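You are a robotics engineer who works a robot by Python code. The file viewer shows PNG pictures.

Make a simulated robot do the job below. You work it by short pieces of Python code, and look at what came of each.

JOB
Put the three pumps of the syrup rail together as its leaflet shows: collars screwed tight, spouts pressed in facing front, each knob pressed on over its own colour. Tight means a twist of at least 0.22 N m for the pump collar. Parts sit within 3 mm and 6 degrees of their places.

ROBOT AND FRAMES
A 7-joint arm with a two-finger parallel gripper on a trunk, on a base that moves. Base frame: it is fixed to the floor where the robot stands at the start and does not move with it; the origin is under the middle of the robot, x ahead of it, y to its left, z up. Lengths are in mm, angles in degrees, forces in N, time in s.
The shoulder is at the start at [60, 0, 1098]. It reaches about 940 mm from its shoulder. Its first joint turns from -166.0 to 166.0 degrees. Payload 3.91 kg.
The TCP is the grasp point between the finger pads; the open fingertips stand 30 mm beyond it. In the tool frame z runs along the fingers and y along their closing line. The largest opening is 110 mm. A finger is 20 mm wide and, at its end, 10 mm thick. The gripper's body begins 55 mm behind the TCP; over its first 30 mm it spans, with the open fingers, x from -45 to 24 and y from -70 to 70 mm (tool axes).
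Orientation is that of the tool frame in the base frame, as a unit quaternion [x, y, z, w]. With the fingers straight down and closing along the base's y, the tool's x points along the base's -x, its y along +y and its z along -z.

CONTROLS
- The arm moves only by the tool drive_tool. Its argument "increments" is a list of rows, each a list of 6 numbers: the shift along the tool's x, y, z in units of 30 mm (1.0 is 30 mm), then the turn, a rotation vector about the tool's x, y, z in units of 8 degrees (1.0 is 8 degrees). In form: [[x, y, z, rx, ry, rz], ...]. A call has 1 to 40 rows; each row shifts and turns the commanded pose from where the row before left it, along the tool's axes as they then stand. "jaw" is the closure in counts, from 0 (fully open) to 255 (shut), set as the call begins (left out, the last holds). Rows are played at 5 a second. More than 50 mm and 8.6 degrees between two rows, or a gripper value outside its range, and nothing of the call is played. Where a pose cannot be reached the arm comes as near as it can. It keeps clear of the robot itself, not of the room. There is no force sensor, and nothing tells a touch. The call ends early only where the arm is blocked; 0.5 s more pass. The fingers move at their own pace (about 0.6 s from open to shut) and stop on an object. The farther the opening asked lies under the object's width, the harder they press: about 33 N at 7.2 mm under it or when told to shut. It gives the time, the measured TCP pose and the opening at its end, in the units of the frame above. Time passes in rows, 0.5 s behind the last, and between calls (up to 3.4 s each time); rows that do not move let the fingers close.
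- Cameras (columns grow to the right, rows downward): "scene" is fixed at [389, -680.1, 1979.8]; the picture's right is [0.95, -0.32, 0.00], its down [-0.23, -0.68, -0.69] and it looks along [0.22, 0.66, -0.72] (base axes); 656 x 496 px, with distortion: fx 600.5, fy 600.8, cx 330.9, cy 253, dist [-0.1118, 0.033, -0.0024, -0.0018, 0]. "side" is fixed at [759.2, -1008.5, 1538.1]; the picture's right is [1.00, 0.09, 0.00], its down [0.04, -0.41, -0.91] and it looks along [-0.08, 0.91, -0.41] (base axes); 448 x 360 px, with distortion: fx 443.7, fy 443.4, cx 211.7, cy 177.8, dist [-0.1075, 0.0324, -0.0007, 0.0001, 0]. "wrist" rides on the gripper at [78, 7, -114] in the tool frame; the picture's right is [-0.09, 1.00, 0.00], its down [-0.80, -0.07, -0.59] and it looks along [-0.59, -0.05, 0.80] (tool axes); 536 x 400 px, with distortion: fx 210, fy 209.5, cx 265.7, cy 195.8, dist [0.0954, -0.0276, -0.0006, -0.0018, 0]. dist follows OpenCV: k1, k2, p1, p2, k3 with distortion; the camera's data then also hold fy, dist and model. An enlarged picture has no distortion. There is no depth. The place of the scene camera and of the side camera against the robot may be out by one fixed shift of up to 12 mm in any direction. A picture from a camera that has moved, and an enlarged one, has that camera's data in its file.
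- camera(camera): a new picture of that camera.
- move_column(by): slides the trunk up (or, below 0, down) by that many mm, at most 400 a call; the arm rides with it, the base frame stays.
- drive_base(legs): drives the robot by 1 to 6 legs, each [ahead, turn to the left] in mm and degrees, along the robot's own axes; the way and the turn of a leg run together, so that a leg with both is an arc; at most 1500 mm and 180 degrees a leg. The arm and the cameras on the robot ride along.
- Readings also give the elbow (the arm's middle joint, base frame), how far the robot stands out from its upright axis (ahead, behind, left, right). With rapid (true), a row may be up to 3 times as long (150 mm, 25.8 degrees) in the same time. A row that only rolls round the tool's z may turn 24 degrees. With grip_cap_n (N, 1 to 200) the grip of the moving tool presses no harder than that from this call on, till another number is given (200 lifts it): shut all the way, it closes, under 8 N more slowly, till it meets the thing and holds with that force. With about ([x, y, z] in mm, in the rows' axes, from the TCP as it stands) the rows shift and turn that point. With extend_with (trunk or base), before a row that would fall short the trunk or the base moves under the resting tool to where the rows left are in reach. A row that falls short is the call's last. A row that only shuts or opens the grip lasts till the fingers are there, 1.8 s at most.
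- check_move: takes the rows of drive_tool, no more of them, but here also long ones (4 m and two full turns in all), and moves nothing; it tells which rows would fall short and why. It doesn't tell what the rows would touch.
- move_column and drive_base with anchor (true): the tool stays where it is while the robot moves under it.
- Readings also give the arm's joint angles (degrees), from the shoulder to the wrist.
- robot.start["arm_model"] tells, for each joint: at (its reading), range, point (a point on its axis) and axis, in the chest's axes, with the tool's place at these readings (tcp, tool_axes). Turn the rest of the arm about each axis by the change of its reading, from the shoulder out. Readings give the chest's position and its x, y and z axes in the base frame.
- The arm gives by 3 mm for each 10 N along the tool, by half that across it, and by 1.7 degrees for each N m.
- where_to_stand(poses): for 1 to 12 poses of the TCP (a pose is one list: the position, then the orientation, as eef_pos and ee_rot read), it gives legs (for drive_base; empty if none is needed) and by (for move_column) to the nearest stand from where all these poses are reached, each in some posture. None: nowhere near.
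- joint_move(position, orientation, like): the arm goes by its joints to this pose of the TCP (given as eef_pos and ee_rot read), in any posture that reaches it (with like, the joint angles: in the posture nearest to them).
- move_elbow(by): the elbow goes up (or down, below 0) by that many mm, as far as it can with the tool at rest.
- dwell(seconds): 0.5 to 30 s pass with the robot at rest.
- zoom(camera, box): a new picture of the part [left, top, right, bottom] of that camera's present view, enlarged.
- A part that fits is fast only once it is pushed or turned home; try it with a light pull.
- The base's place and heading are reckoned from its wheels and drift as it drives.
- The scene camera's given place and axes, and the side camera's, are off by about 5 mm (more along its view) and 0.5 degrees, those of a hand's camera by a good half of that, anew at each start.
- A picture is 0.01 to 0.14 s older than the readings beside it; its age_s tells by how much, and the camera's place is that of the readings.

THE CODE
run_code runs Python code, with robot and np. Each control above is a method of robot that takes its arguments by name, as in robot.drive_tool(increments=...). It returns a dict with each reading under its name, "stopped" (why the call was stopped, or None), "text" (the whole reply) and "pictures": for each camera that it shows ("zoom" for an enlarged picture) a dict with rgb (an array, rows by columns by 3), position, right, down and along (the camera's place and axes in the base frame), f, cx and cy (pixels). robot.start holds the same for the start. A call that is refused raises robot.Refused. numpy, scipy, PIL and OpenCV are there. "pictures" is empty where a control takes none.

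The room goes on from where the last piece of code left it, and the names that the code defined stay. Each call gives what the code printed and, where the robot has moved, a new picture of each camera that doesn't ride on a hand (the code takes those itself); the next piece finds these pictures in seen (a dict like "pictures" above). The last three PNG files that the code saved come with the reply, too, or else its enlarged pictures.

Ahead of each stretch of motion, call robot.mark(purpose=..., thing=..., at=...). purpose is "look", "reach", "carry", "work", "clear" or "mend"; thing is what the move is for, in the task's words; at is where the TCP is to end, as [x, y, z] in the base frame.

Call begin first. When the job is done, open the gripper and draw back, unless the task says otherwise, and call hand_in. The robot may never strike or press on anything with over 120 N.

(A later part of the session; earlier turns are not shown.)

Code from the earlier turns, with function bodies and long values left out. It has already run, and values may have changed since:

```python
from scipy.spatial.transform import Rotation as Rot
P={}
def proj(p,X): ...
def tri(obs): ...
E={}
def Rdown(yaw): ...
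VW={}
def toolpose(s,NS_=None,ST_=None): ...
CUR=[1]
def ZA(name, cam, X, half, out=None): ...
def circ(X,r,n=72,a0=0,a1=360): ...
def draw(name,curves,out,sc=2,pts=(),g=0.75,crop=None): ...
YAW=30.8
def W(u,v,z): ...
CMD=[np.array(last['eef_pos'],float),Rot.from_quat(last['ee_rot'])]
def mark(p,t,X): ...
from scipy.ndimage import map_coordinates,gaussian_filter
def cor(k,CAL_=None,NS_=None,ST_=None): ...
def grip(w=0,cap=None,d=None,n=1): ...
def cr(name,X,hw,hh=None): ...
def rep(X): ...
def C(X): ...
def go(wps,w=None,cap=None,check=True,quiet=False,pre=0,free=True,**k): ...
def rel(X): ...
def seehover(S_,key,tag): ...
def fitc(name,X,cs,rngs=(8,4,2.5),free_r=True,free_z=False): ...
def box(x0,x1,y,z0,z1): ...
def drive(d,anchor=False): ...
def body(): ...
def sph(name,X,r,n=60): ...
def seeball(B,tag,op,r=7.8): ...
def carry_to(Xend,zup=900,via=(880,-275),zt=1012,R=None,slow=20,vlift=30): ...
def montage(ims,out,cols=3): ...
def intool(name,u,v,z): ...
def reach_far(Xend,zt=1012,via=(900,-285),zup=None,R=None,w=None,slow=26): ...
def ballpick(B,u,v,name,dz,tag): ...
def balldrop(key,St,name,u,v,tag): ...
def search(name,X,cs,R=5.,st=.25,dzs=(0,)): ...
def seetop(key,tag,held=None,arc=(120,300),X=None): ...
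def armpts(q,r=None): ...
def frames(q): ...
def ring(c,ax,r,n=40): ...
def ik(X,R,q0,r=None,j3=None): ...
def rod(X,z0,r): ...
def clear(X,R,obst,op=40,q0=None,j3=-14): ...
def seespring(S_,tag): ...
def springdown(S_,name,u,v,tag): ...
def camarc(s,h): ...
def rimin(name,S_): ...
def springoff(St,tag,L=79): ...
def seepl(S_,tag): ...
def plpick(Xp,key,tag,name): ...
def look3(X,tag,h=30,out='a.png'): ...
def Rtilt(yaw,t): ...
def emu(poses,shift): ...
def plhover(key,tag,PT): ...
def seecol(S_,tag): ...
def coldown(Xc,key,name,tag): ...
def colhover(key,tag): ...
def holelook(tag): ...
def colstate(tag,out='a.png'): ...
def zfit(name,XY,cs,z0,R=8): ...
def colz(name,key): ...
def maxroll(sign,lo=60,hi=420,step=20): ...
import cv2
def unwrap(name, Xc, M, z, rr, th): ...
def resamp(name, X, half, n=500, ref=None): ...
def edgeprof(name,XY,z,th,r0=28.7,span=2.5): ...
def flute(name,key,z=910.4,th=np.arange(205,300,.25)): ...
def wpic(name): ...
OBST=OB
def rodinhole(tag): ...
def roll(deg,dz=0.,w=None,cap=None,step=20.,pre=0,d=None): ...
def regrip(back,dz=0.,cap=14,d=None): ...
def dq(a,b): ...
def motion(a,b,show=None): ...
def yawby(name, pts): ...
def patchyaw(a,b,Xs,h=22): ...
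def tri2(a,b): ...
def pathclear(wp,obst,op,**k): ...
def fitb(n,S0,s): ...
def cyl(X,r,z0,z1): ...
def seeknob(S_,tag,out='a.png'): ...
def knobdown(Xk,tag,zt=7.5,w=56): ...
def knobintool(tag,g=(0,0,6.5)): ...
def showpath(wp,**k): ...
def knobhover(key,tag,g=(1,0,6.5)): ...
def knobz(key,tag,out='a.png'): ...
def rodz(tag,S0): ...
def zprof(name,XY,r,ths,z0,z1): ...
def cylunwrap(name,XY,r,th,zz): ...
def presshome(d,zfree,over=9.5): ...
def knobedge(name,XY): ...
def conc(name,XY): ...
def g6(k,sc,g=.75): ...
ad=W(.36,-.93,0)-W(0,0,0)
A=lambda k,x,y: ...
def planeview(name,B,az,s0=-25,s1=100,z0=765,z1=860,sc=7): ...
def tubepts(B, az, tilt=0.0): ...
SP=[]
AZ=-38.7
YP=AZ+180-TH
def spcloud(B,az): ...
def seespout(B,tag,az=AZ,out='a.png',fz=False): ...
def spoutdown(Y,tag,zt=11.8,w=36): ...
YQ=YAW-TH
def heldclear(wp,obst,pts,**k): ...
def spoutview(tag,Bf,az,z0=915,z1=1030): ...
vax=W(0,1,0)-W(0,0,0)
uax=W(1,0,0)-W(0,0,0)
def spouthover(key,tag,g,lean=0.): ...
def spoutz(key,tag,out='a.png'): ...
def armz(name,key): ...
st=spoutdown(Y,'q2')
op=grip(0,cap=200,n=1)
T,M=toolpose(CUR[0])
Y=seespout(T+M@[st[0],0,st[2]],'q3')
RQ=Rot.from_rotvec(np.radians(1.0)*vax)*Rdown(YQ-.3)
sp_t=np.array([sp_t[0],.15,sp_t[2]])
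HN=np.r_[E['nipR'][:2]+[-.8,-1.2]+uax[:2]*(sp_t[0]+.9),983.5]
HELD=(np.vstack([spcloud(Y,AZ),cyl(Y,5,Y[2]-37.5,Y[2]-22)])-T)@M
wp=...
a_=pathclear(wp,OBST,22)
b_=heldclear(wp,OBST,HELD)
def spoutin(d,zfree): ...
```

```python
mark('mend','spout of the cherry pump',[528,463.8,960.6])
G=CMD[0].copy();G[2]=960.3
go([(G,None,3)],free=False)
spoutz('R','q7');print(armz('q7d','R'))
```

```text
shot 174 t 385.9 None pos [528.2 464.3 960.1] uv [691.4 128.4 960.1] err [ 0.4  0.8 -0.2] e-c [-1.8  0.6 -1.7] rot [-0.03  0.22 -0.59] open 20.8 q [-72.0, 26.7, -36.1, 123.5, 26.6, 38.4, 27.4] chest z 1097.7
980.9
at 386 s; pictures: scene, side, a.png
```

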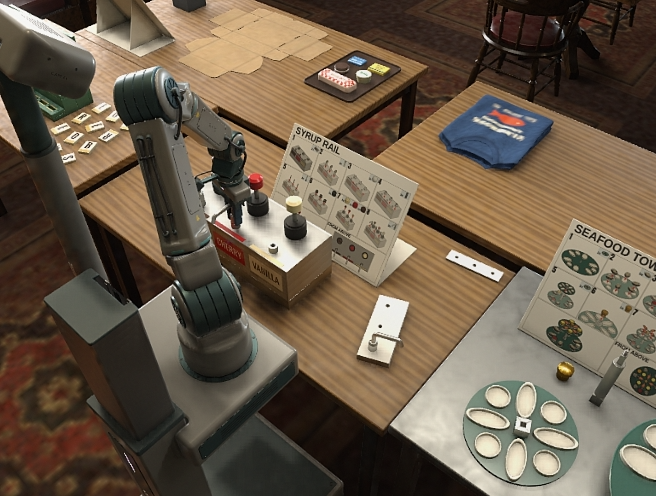

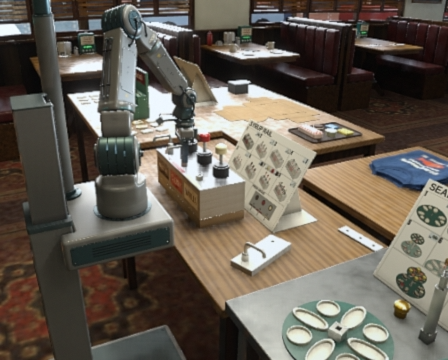

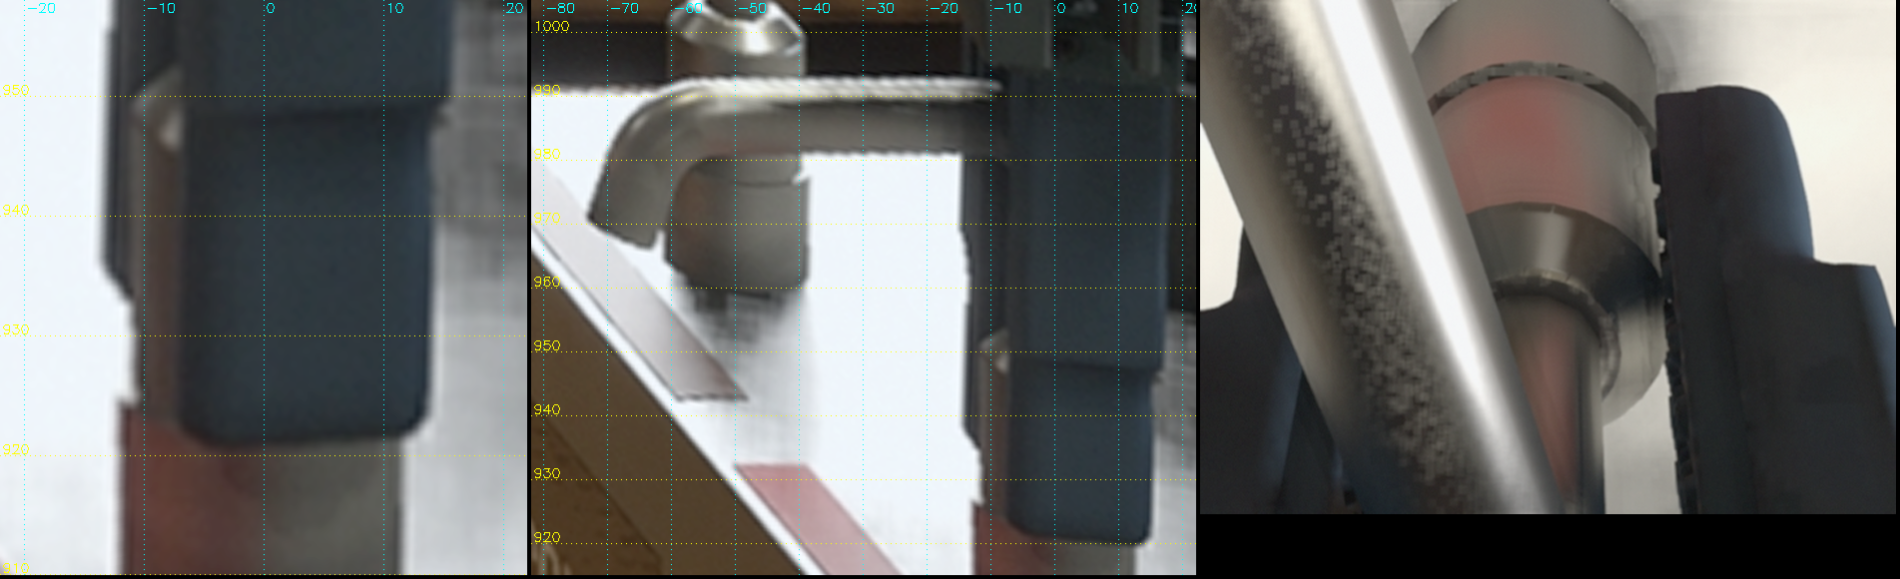

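```python
G[2]=951.5
go([(G,None,4)],free=False)
spoutz('R','q8','b.png');print(armz('q8d','R'))
G[2]=963.8
go([(G+[0,0,-2],None,6,0),(G,None,1)],free=False)
spoutz('R','q9');print(armz('q9d','R'))
```

```text
shot 175 t 386.7 None pos [528.2 464.3 960.1] uv [691.5 128.4 960.1] err [0.4 0.8 8.6] e-c [-1.8  0.6 -1.7] rot [ 0.06  0.25 -0.59] open 20.8 q [-71.7, 26.9, -35.9, 123.3, 26.8, 38.4, 27.3] chest z 1097.4
980.7
shot 176 t 388.0 None pos [529.3 464.5 964. ] uv [692.5 128.  964. ] err [1.5 1.  0.2] e-c [-0.6  0.5  1.7] rot [-0.11  0.25 -0.5 ] open 20.8 q [-71.9, 26.3, -36.2, 123.3, 26.1, 39.0, 27.8] chest z 1098.3
984.3
at 388 s; pictures: scene, side, b.png, a.png
```

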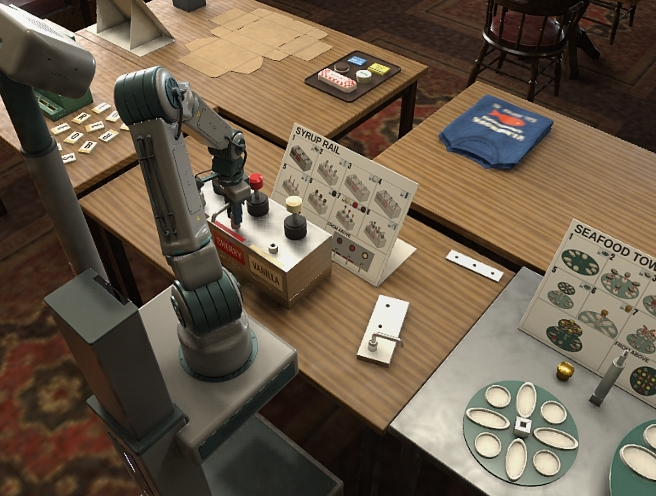

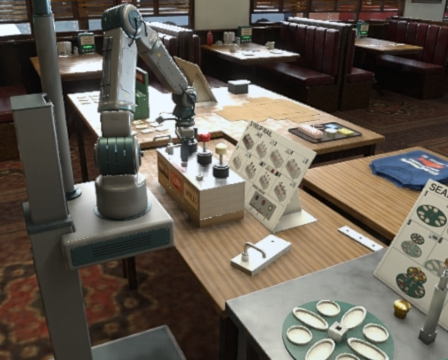

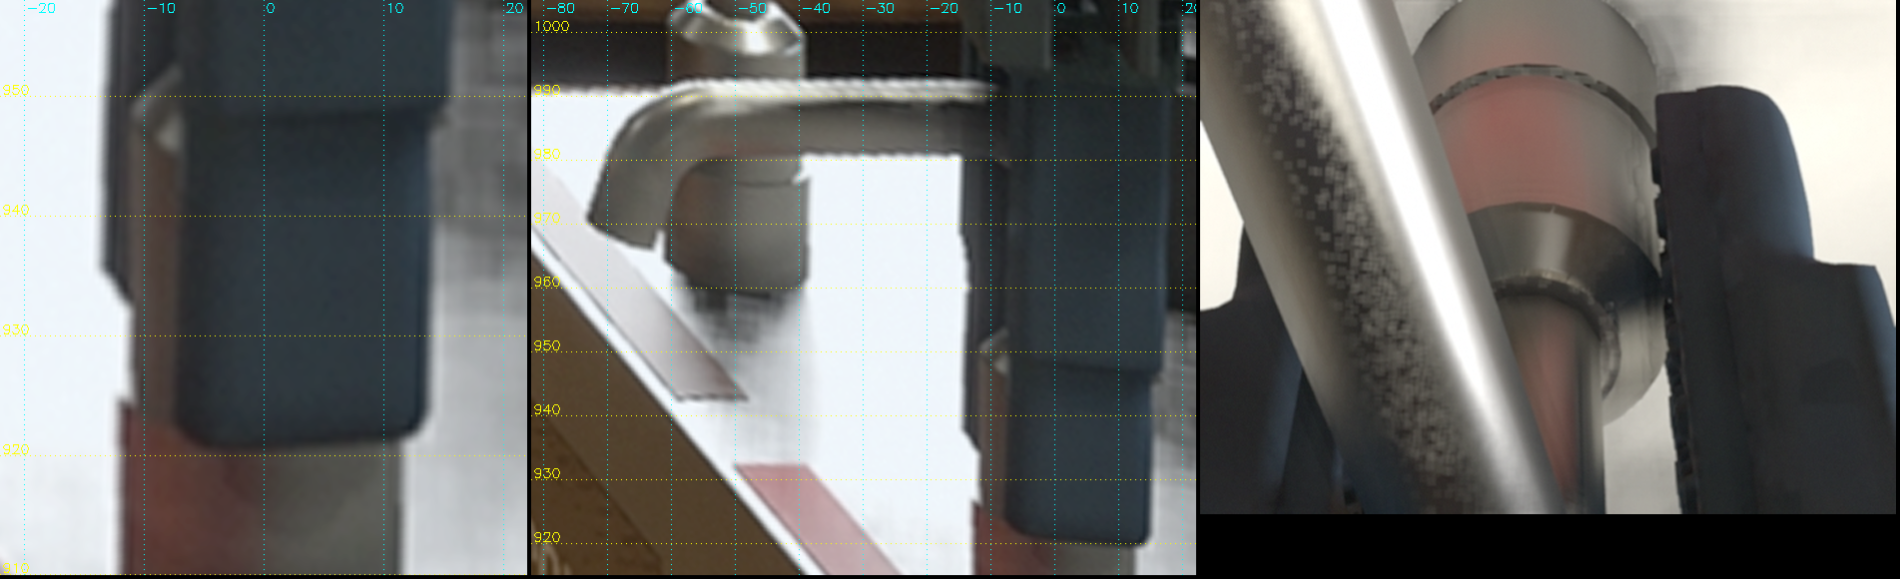

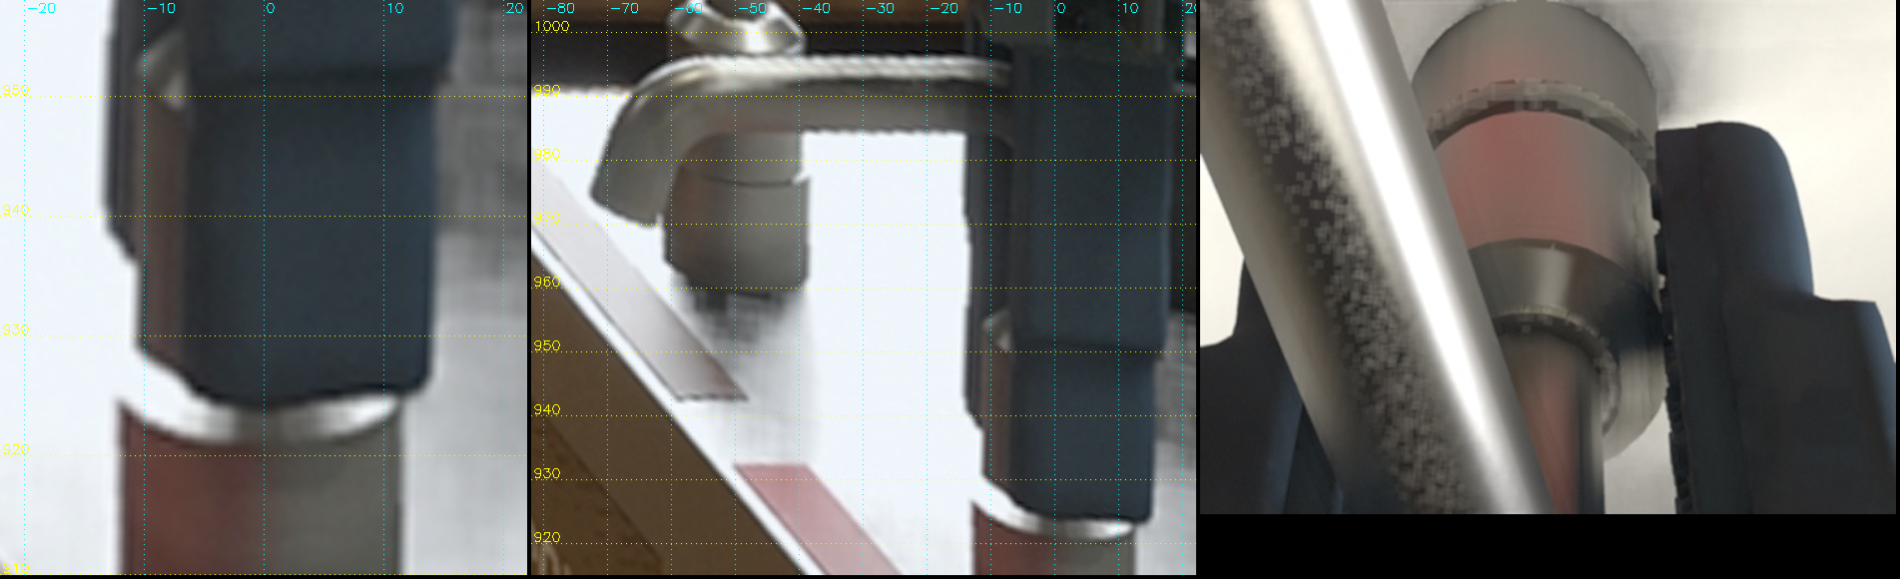

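```python
G[2]=952.5
go([(G,None,7,0),(G+[0,0,-.2],None,.25,0),(G+[0,0,6.5],None,7)],free=False)
spoutz('R','q10','b.png');print(armz('q10d','R'))
grip(42,n=1)
spoutz('R','q11');print(armz('q11d','R'))
def armline(name,key):
    S0=E['nip'+key];zz=np.arange(975,986,.05);o=[]
    for ss in(np.arange(16,24,.5),np.arange(30,38,.5),np.arange(44,52,.5)):
        pts=np.array([np.r_[S0[:2],0]-uax*s+[0,0,z] for z in zz for s in ss]);u=proj(cor(name),pts).reshape(len(zz),-1,2).astype(np.float32)
        pr=cv2.remap(P[name]['rgb'].astype(np.float32),u[...,0],u[...,1],cv2.INTER_CUBIC).mean(1);g=np.abs(np.diff(gaussian_filter(pr,(4,0)),axis=0)).sum(1);o.append(round(float(zz[np.argmax(g)]),2))
    return o
for k,key in(('p9d','C'),('p10d','C'),('p11d','C'),('q8d','R'),('q10d','R'),('q11d','R')): print(k,armline(k,key))
```

```text
shot 177 t 389.0 None pos [528.  463.9 959.8] uv [691.  128.1 959.8] err [0.2 0.4 0.8] e-c [-0.4  0.7  0. ] rot [-0.07  0.27 -0.52] open 20.8 q [-72.7, 27.2, -37.1, 123.5, 27.8, 38.7, 26.3] chest z 1097.2
980.65
shot 178 t 389.5 None pos [528.8 464.7 957.4] uv [692.2 128.5 957.4] err [ 1.1  1.2 -1.6] e-c [-0.2 -0.5 -0.1] rot [-0.02  0.3  -0.5 ] open 42.0 q [-72.5, 27.5, -36.9, 123.4, 28.0, 38.5, 26.2] chest z 1097.3
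980.7
p9d [980.7, 980.65, 980.65]
p10d [980.7, 980.7, 980.7]
p11d [980.7, 980.7, 980.7]
q8d [980.65, 980.7, 975.7]
q10d [980.65, 980.65, 975.7]
q11d [980.65, 980.7, 975.65]
at 390 s; pictures: scene, side, b.png, a.png
```

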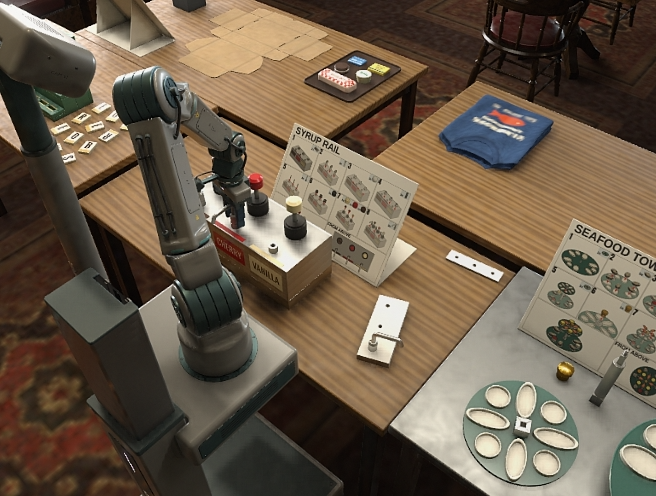

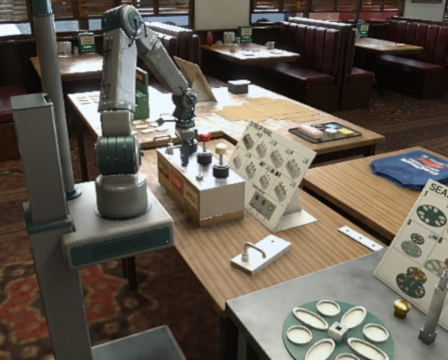

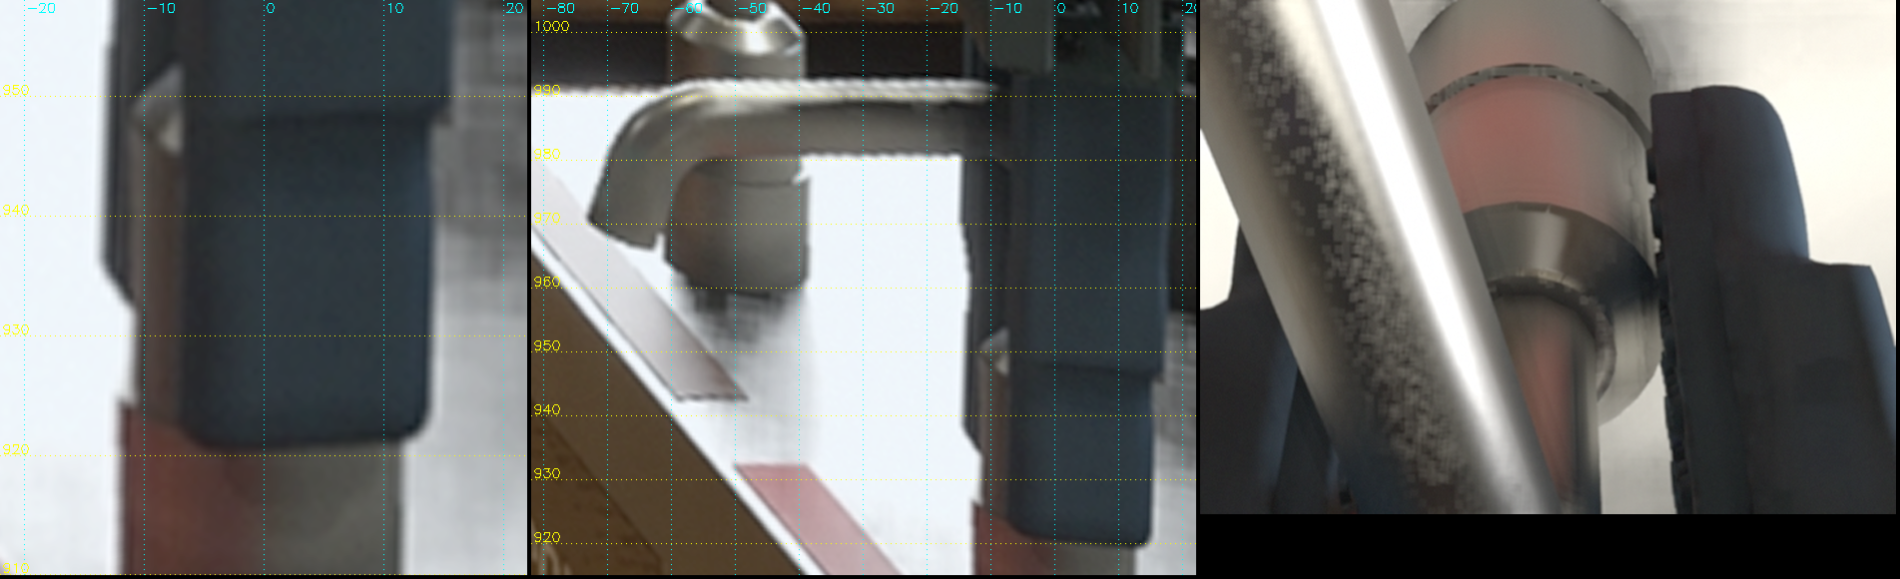

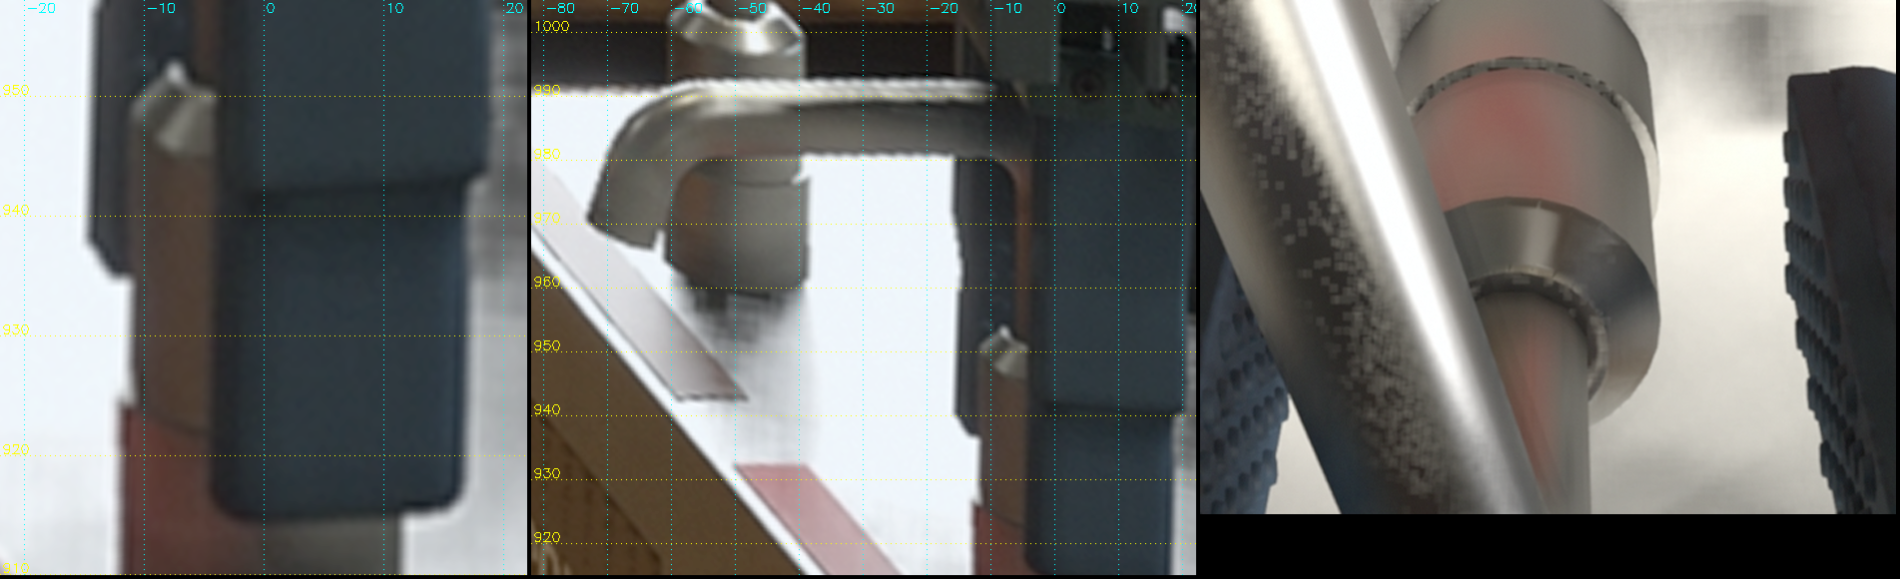

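```python
def ring(name,key,dz=0.,show=False):
    s=VW[name][1];T,M=toolpose(s);S0=E['nip'+key];a0,a1=camarc(s,0)
    # arc that is free of the arm and the finger
    ar=(a0-50,a0+30)
    cs=[(11.85,0,0,*ar),(10.6,dz,0,*ar)]
    X0=search(name,S0,cs,R=5,st=.2)
    N=fitc(name,X0,cs[:1],rngs=(3,2),free_r=False);S=fitc(name,X0,cs[1:],rngs=(3,2),free_r=False)
    print(name,'sleeve - nipple (tool)',np.round(M.T@(S[0]-N[0]),2)[:2],N[2],S[2])
    return draw(name,[circ(N[0],11.85,48),circ(S[0]+[0,0,dz],10.6,48)],None,sc=2.2,crop=cr(name,N[0]+M[:,0]*4,140,80),g=.7)
ims=[ring('p8w','C'),ring('p9w','C'),ring('p10w','C'),ring('q6w','R',3.35),ring('q7w','R',.2),ring('q8w','R'),ring('q9w','R',3.6),ring('q10w','R'),ring('q11w','R')]
montage(ims,'a.png',3)
```

```text
p8w sleeve - nipple (tool) [0.22 0.09] (90, 0.05) (90, 0.08)
p9w sleeve - nipple (tool) [0.23 0.09] (90, 0.08) (90, 0.09)
p10w sleeve - nipple (tool) [0.22 0.09] (89, 0.07) (88, 0.08)
q6w sleeve - nipple (tool) [-0.11  0.09] (70, 0.18) (90, 0.08)
q7w sleeve - nipple (tool) [0.06 0.11] (90, 0.07) (87, 0.08)
q8w sleeve - nipple (tool) [0.2  0.13] (90, 0.07) (86, 0.1)
q9w sleeve - nipple (tool) [-0.05  0.08] (77, 0.12) (90, 0.15)
q10w sleeve - nipple (tool) [0.14 0.11] (90, 0.05) (86, 0.09)
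q11w sleeve - nipple (tool) [0.2  0.11] (89, 0.16) (90, 0.11)
at 390 s; pictures: a.png
```

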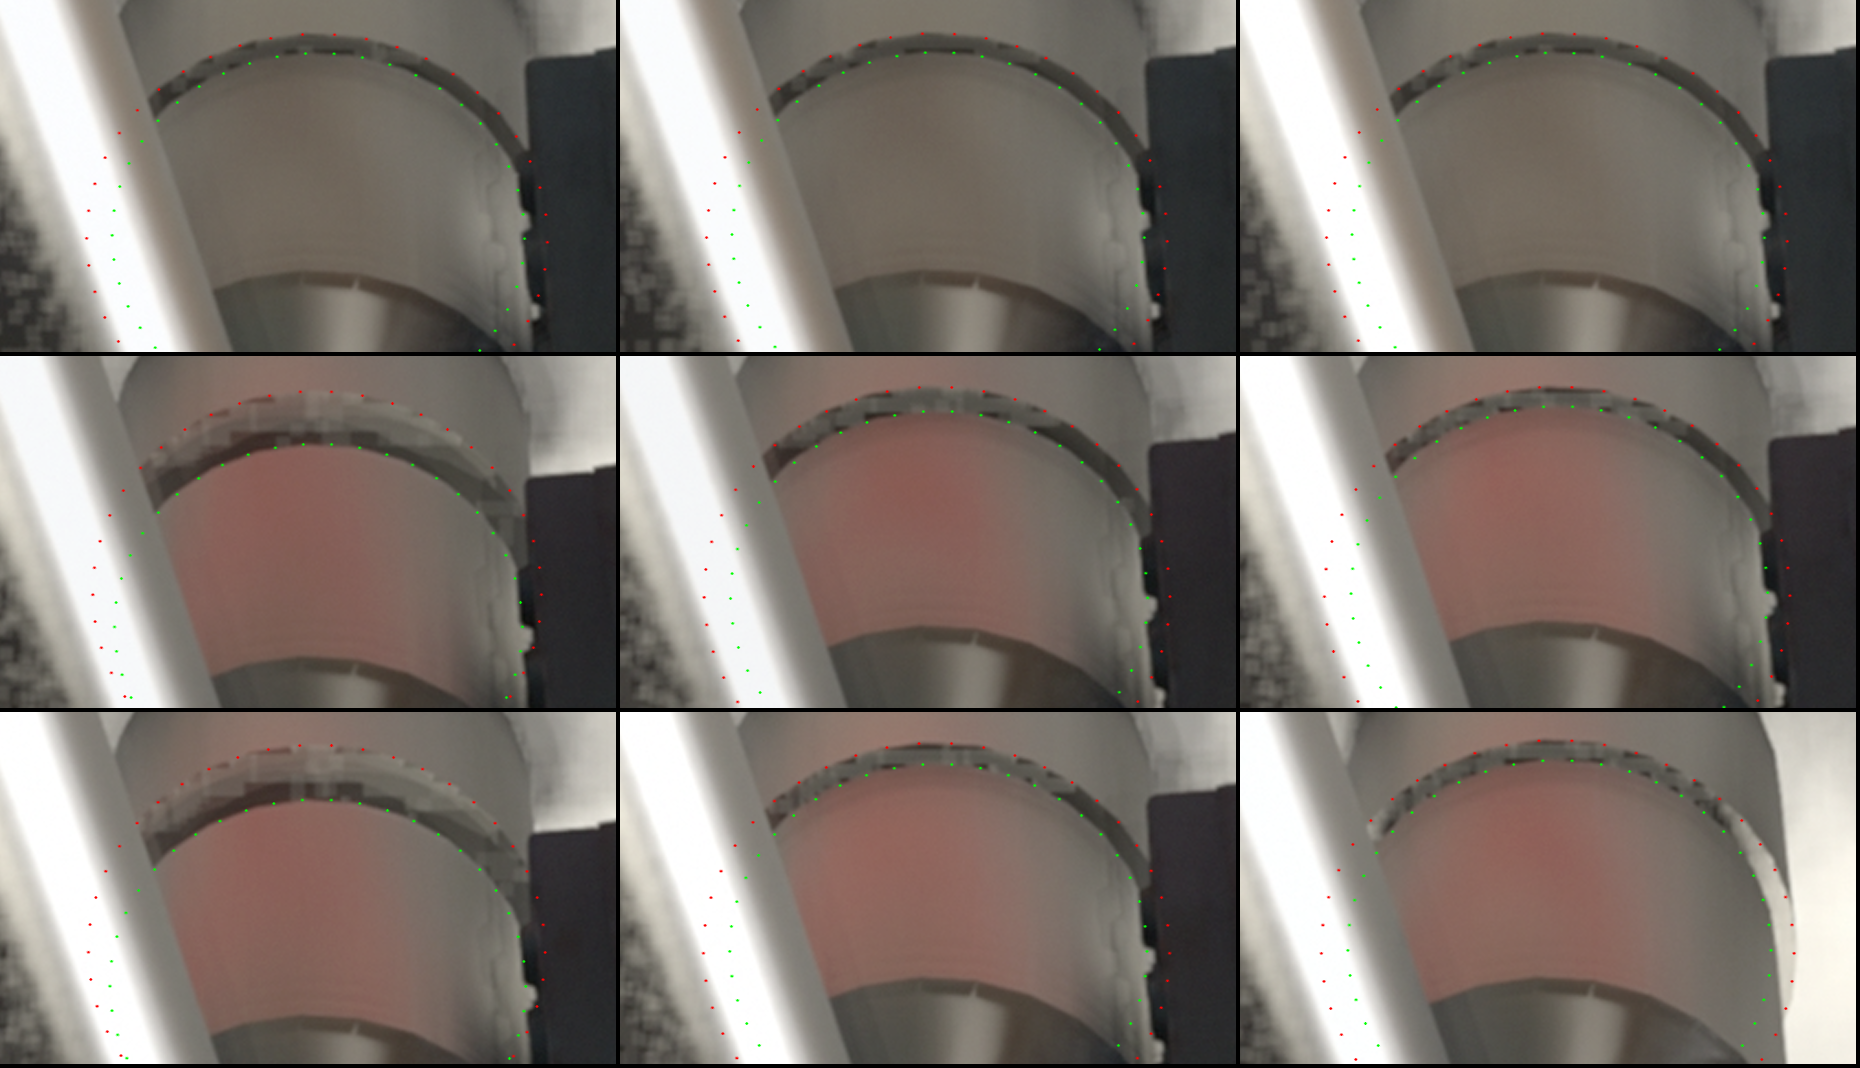

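```python
ZA('s0S','scene',SP[0]+ad*20,50);ZA('s0D','side',SP[0]+ad*20,50);ob=[]
for n in('s0S','s0D'):
    a0=np.degrees(np.arctan2(*(cor(n)['position']-SP[0])[1::-1]));cs=[(10.6,0,0,a0-115,a0+115)]
    Y=fitc(n,search(n,SP[0],cs,R=4,st=.5),cs,rngs=(3,2),free_r=False)[0];ob.append((cor(n),*proj(cor(n),Y)[0]))
Y,e=tri(ob);print(Y,Y-SP[0],e);SP[0]=np.r_[Y[:2],801.]
OBST['SP']=spcloud(SP[0],AZ);OBST['SPP']=np.vstack([spcloud(E['nip'+k]+[0,0,22.5],YAW+180) for k in 'CR'])
H=C(SP[0]+[0,0,52])+[.8,-1.,0]
wp=[(CMD[0]+[0,0,86],Rdown(YQ+2),26,16),(C(W(680,-110,1020)),Rdown(YAW+52),42,80),(H+[0,0,80],Rdown(YP-12),40,45),(H+[0,0,30],Rdown(YP+.4),30,10),(H,None,20)]
cl=pathclear(wp,OBST,42);o=showpath(wp);assert cl>6
mark('reach','spout for the vanilla pump',H)
go(wp)
Y=seespout(SP[0],'u1')
```

```text
[762.406  78.67  800.839] [-0.129  0.007 -0.161] [0.22 0.22]
21 {'LF': ('fing', 191, array([ 695., -324.,  856.])), 'RAIL': ('fing', 36, array([691., 128., 974.])), 'RODS': ('box', 35, array([691., 128., 974.])), 'STEEL': ('fing', 144, array([ 695., -324.,  856.])), 'SP': ('fing', 14, array([ 695., -324.,  868.])), 'COL': ('fing', 42, array([691., 128., 974.])), 'KN': ('box', 18, array([691., 128., 974.])), 'NIP': ('fing', 19, array([691., 128., 974.])), 'SPP': ('fing', 8, array([691., 128., 974.]))} [   9.   36.  -25.  133.   50.   19. -179.] every row is in reach
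[[691, 128, 974], [691, 128, 999], [691, 128, 1025], [690, 119, 1043], [689, 93, 1041], [687, 61, 1038], [686, 30, 1035], [684, -1, 1032], [683, -33, 1029], [682, -64, 1025], [681, -94, 1019], [682, -129, 1010], [683, -166, 998], [686, -203, 984], [689, -239, 969], [692, -276, 955], [694, -311, 940], [695, -324, 915], [695, -324, 888], [695, -324, 868], [695, -324, 856]]
shot 179 t 394.2 None pos [761.6  79.5 854.4] uv [ 694.9 -321.7  854.4] err [-1.5  2.2 -1.2] e-c [ 0.1  0.4 -2. ] rot [ 0.06  0.38 -0.55] open 42.0 q [19.1, 34.7, -12.5, 133.0, 28.9, 15.0, -158.5] chest z 1097.2
spout [761.053  77.103 801.   ] [-1.354 -1.566  0.   ] (68, 0.34) in tool [ 1.594  3.862 53.418]
at 394 s; pictures: scene, side, a.png
```

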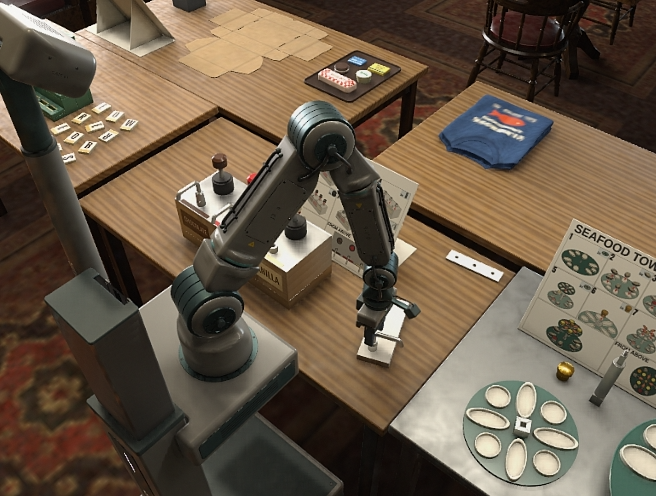

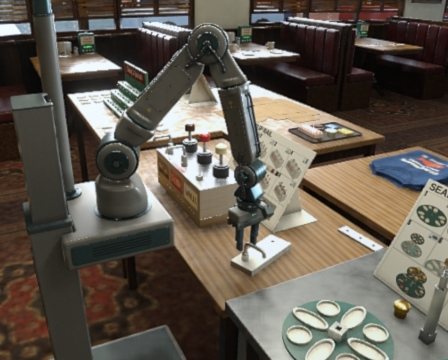

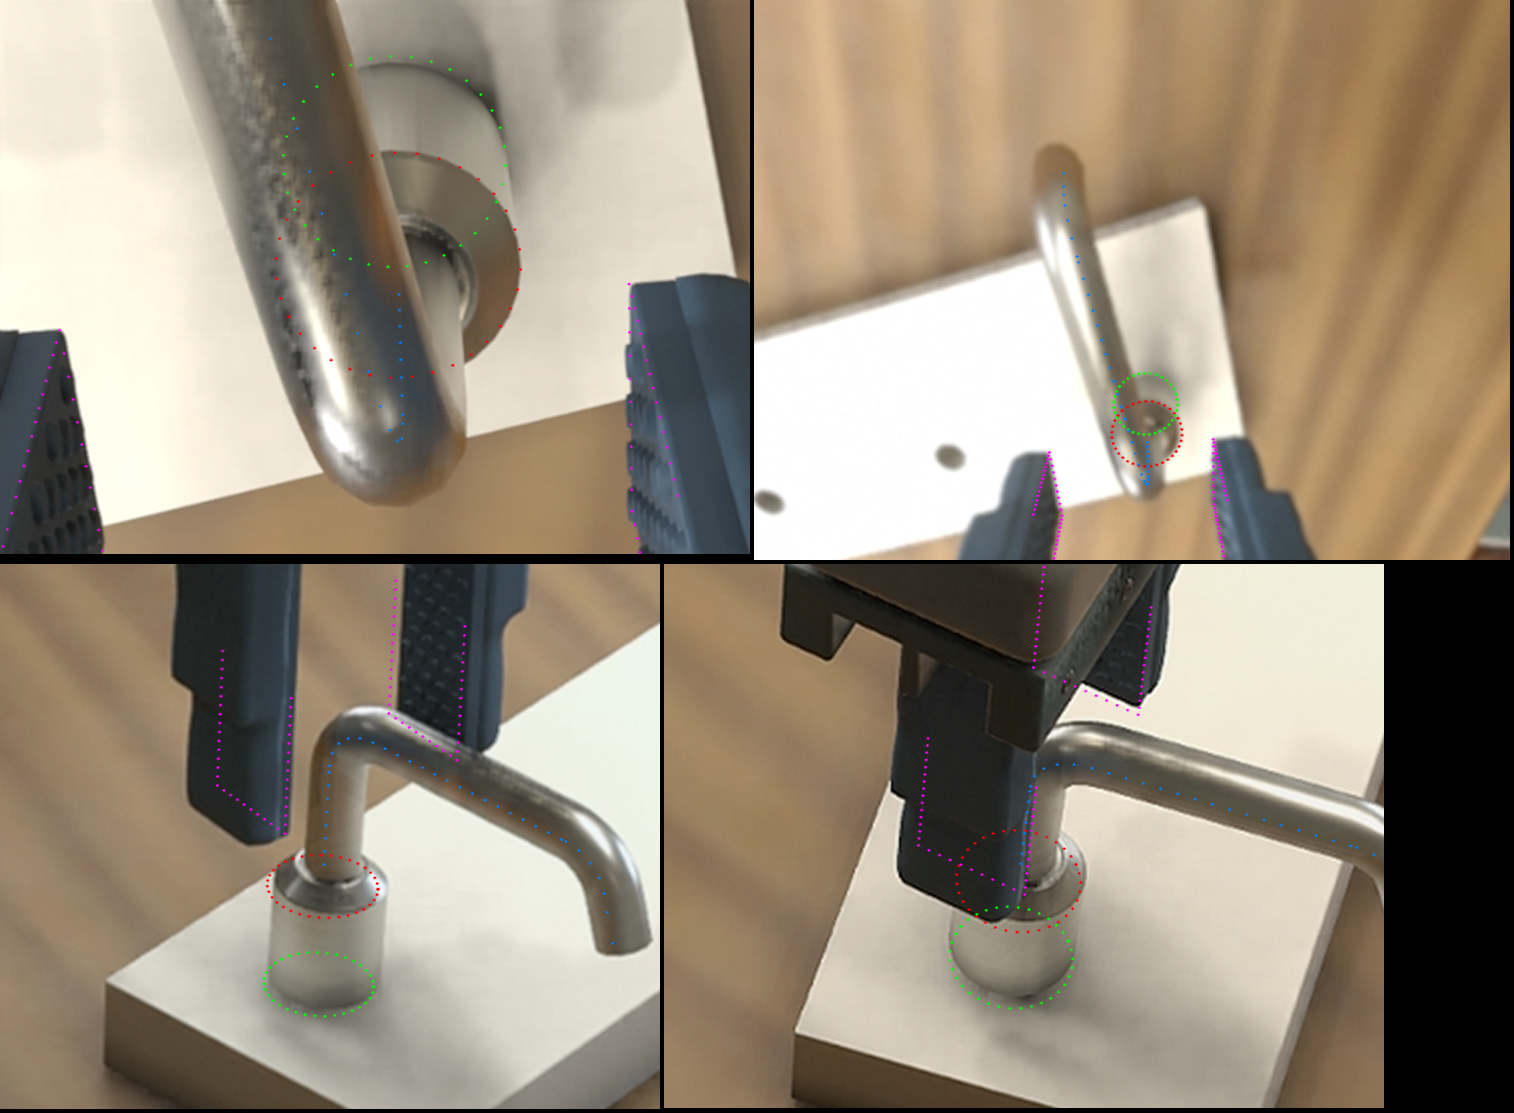

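```python
mark('reach','spout for the vanilla pump',C(SP[0]+[0,0,12]))
st=spoutdown(Y,'u2',zt=12.4);print(st)
assert abs(st[0])<2 and abs(st[1])<1.5 and 9.5<st[2]<14.5
op=grip(0,cap=200,n=1);assert 17<op<23
T,M=toolpose(CUR[0]);Y=seespout(T+M@[st[0],0,st[2]],'u3');sp_t=M.T@(Y-T)
```

```text
shot 180 t 395.4 None pos [760.8  74.  811.9] uv [ 691.4 -326.   811.9] err [-0.9 -0.4 -2.7] e-c [-1.5  0.1  2.1] rot [ 0.05  0.32 -0.58] open 35.7 q [27.6, 41.1, -3.8, 132.0, 19.8, 7.7, -151.1] chest z 1097.4
spout [762.511  77.261 801.   ] [1.458 0.158 0.   ] (49, 0.19) in tool [-1.45  -1.415 10.943]
[-1.45  -1.415 10.943]
shot 181 t 395.9 None pos [761.1  74.1 812. ] uv [ 691.7 -326.   812. ] err [-0.6 -0.2 -2.6] e-c [-1.4  0.1  2.2] rot [ 0.04  0.31 -0.57] open 20.5 q [27.5, 41.1, -3.9, 132.0, 19.9, 7.7, -151.2] chest z 1097.3
spout [761.791  76.136 801.04 ] [ 0.074 -0.376  0.   ] (53, 0.04) in tool [-1.119  0.193 10.942]
at 396 s; pictures: scene, side, a.png
```

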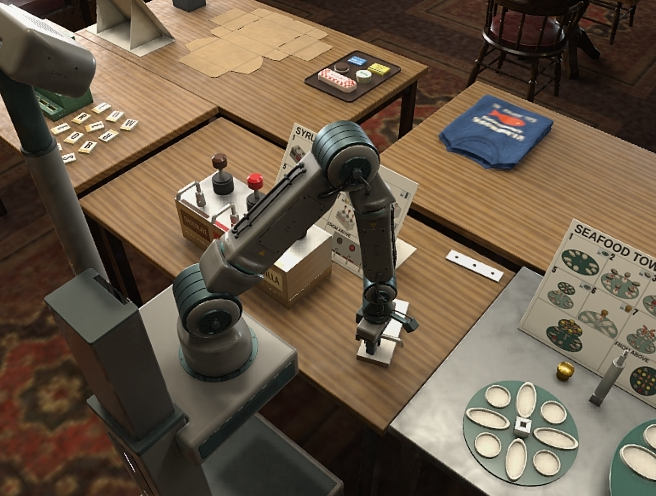

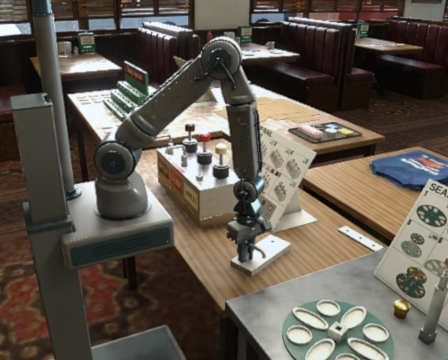

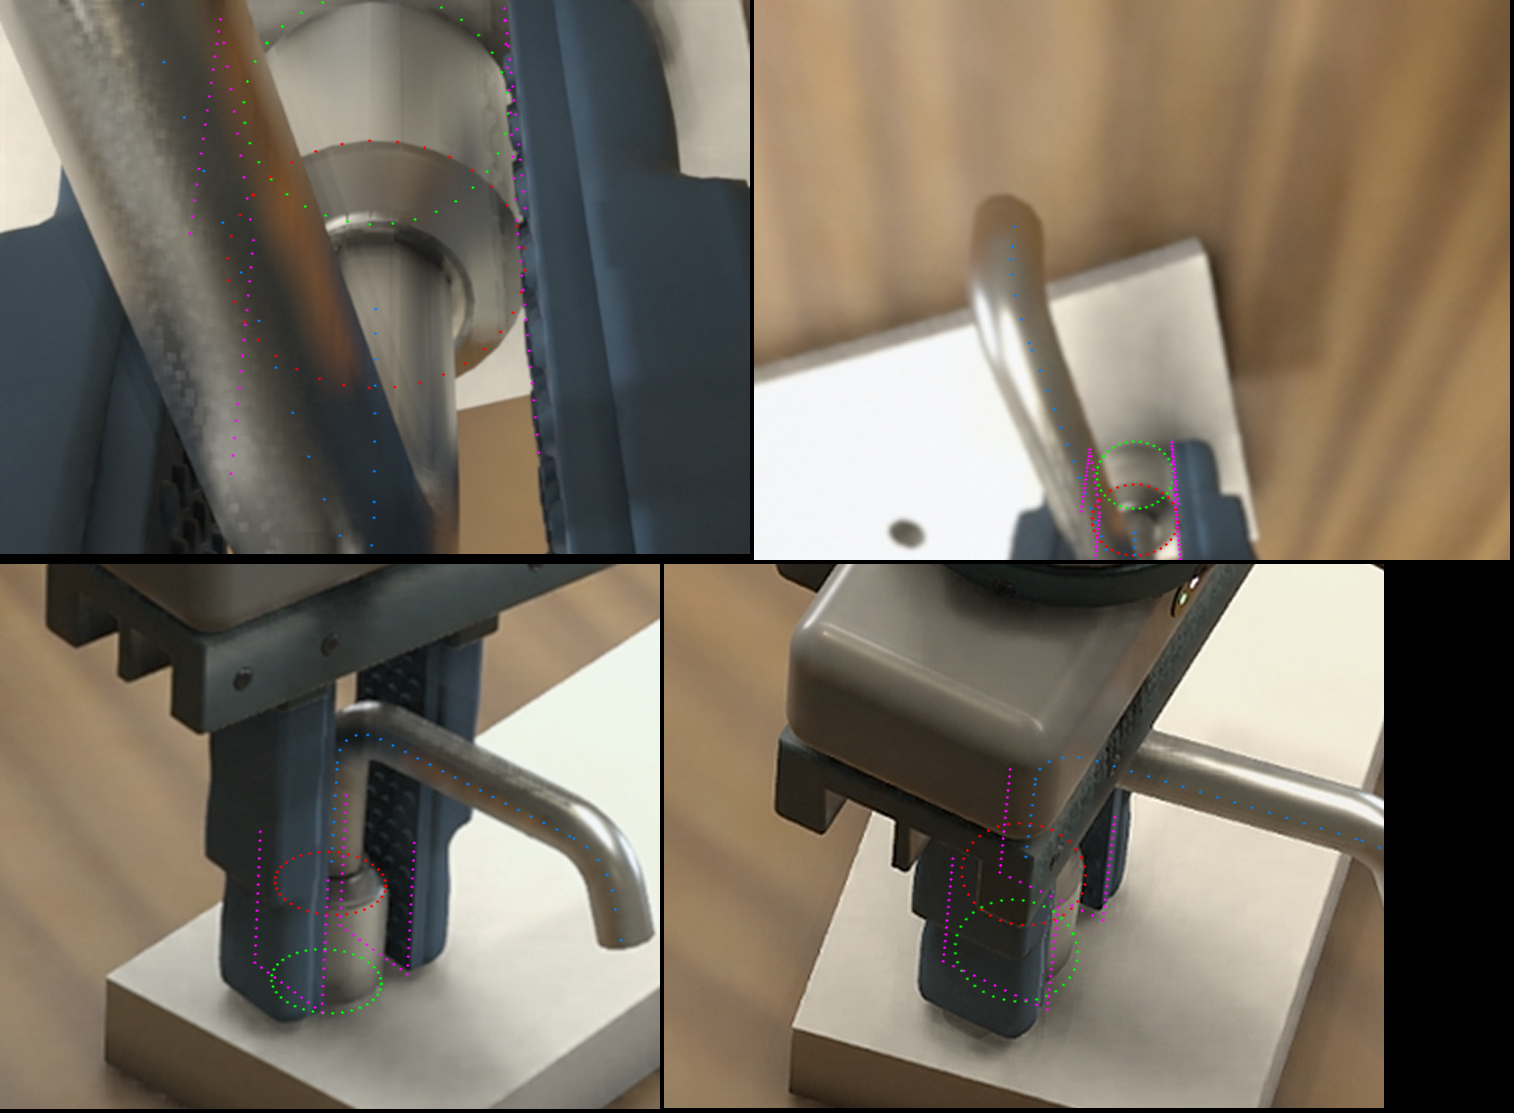

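```python
sp_t=np.array([sp_t[0],.15,sp_t[2]])
HN=np.r_[E['nipV'][:2]+[-1.,-3.3]+uax[:2]*(sp_t[0]+.9),983.5]
del OBST['SP'];HELD=(np.vstack([spcloud(Y,AZ),cyl(Y,5,Y[2]-38.5,Y[2]-22)])-T)@M
wp=[(CMD[0]+[0,0,20],None,9,2),(CMD[0]+[0,0,66],Rdown(YP-4),22,16),(C(W(690,-200,995)),Rdown(YAW+48),42,70),(HN+[0,0,30],RQ,36,18),(HN,None,14)]
a_=pathclear(wp,OBST,22);b_=heldclear(wp,OBST,HELD);o=showpath(wp);assert a_>18 and b_>6
mark('carry','spout for the vanilla pump',HN)
go(wp)
tip,N=spouthover('V','u5',sp_t,1.3)
```

```text
21 {'LF': ('fing', 195, array([ 692., -326.,  824.])), 'RAIL': ('fing', 45, array([689.,  -7., 984.])), 'RODS': ('box', 42, array([689.,  -7., 984.])), 'STEEL': ('cam', 128, array([ 692., -326.,  824.])), 'COL': ('fing', 43, array([689.,  -7., 984.])), 'KN': ('box', 24, array([689.,  -7., 984.])), 'NIP': ('fing', 27, array([689.,  -7., 984.])), 'SPP': ('body', 90, array([689.,  -7., 984.]))} [-28.  11.  -4. 136.   2.  34.  32.] every row is in reach
held {'LF': (212, [692.0, -326.0, 824.0]), 'RAIL': (26, [689.0, -7.0, 984.0]), 'RODS': (66, [689.0, -7.0, 995.0]), 'STEEL': (93, [692.0, -326.0, 824.0]), 'COL': (44, [689.0, -7.0, 984.0]), 'KN': (53, [689.0, -10.0, 1008.0]), 'NIP': (9, [689.0, -7.0, 984.0]), 'SPP': (116, [689.0, -7.0, 984.0])}
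[[692, -326, 824], [692, -326, 832], [692, -326, 845], [692, -326, 867], [692, -320, 885], [692, -304, 901], [691, -283, 920], [691, -263, 939], [690, -242, 958], [690, -220, 973], [690, -197, 986], [689, -174, 994], [689, -149, 1000], [689, -123, 1003], [689, -97, 1006], [689, -70, 1008], [689, -44, 1010], [689, -20, 1012], [689, -10, 1008], [689, -7, 995], [689, -7, 984]]
shot 182 t 400.6 None pos [595.6 347.4 980.3] uv [689.5  -6.5 980.3] err [-0.3  0.6 -3.2] e-c [-1.7 -0.4 -0.1] rot [ 0.22  0.15 -0.23] open 20.5 q [-47.9, 13.1, -26.2, 136.1, 11.6, 33.5, 22.3] chest z 1097.4
nipple [602.311 349.34  925.942] (112, 0.47) in tool [-7.397 -1.006 54.193] tip - nipple (world) [-5.387 -0.791  6.05 ] (tool) [ 5.432  1.156 -5.95 ]
view normals [  6.7 -11.5]
at 401 s; pictures: scene, side, a.png
```

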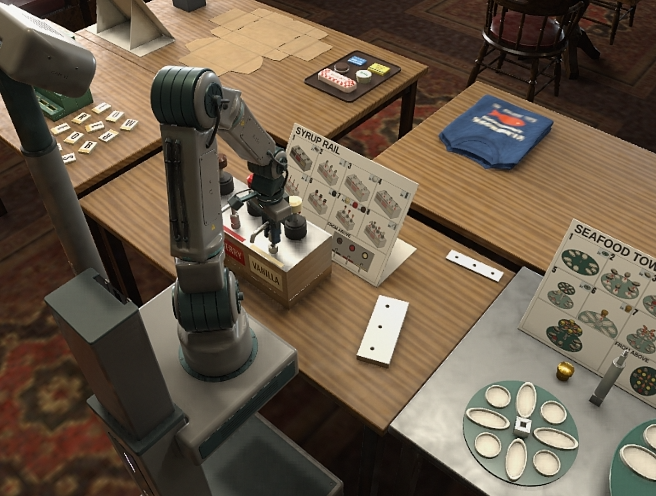

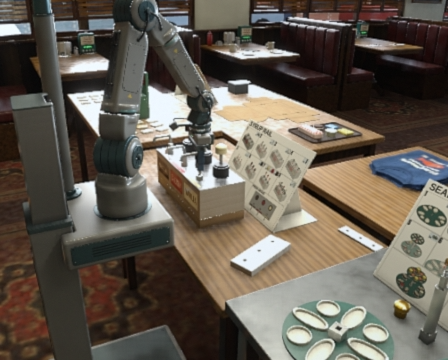

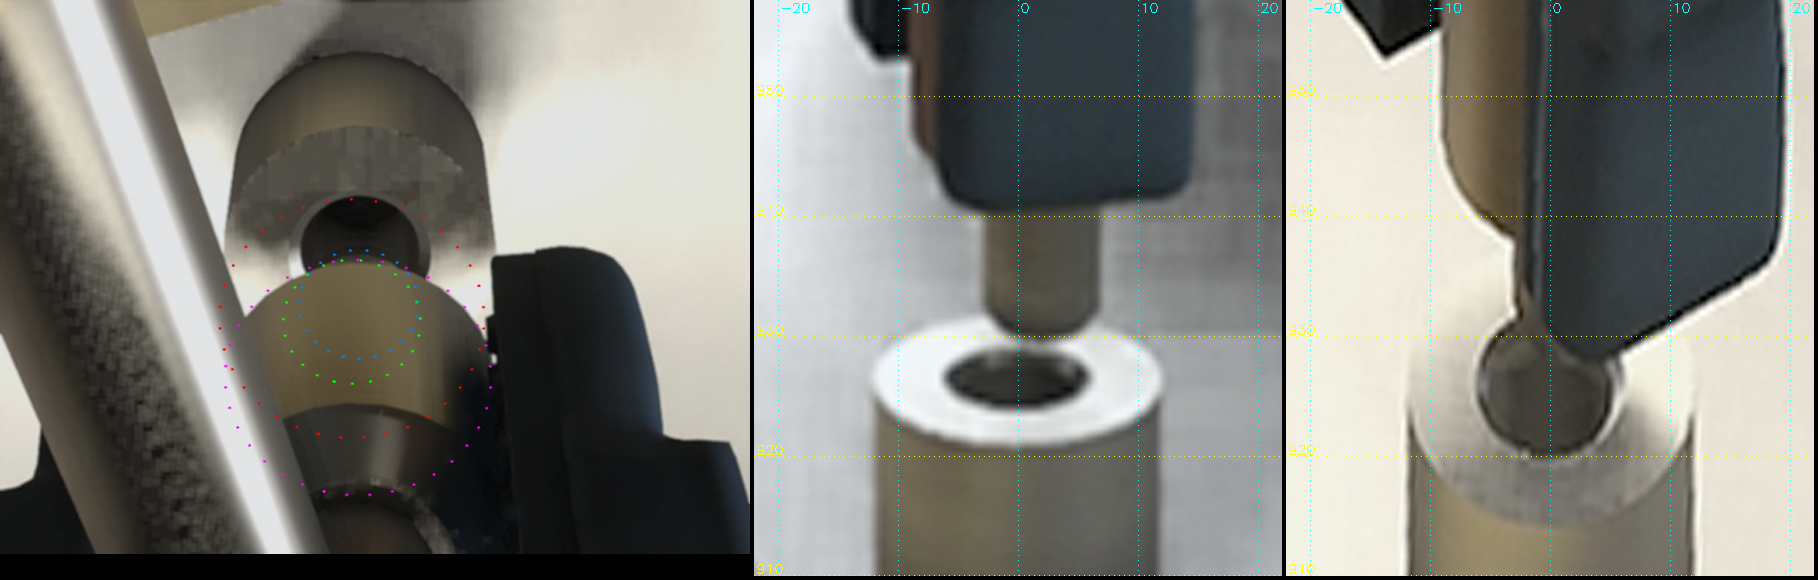

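```python
def spoutin(d,zfree):
    A=CMD[0]+[d[0],d[1],-1.];G=np.r_[A[:2],zfree]
    go([(A,None,2,0),(A+[0,0,-7],None,4,0),(G+[0,0,-9.5],None,6,0),(G+[0,0,-9.7],None,.25,0),(G+[0,0,-3],None,7)],free=False)
mark('work','spout of the vanilla pump',[594.2,346.5,959.3])
spoutin([-1.4,-.7],962.7)
spoutz('V','u6');print(armz('u6d','V'),armline('u6d','V'));_=ring('u6w','V')
```

```text
shot 183 t 402.6 None pos [595.4 347.  959.9] uv [689.1  -6.8 959.9] err [1.  0.8 0.2] e-c [ 1.7 -0.4  0.2] rot [ 0.16  0.06 -0.2 ] open 20.5 q [-48.1, 16.4, -26.6, 137.0, 15.9, 30.1, 18.4] chest z 1097.1
980.6 [980.65, 980.6, 985.5]
u6w sleeve - nipple (tool) [0.25 0.06] (90, 0.07) (90, 0.08)
at 403 s; pictures: scene, side, a.png
```

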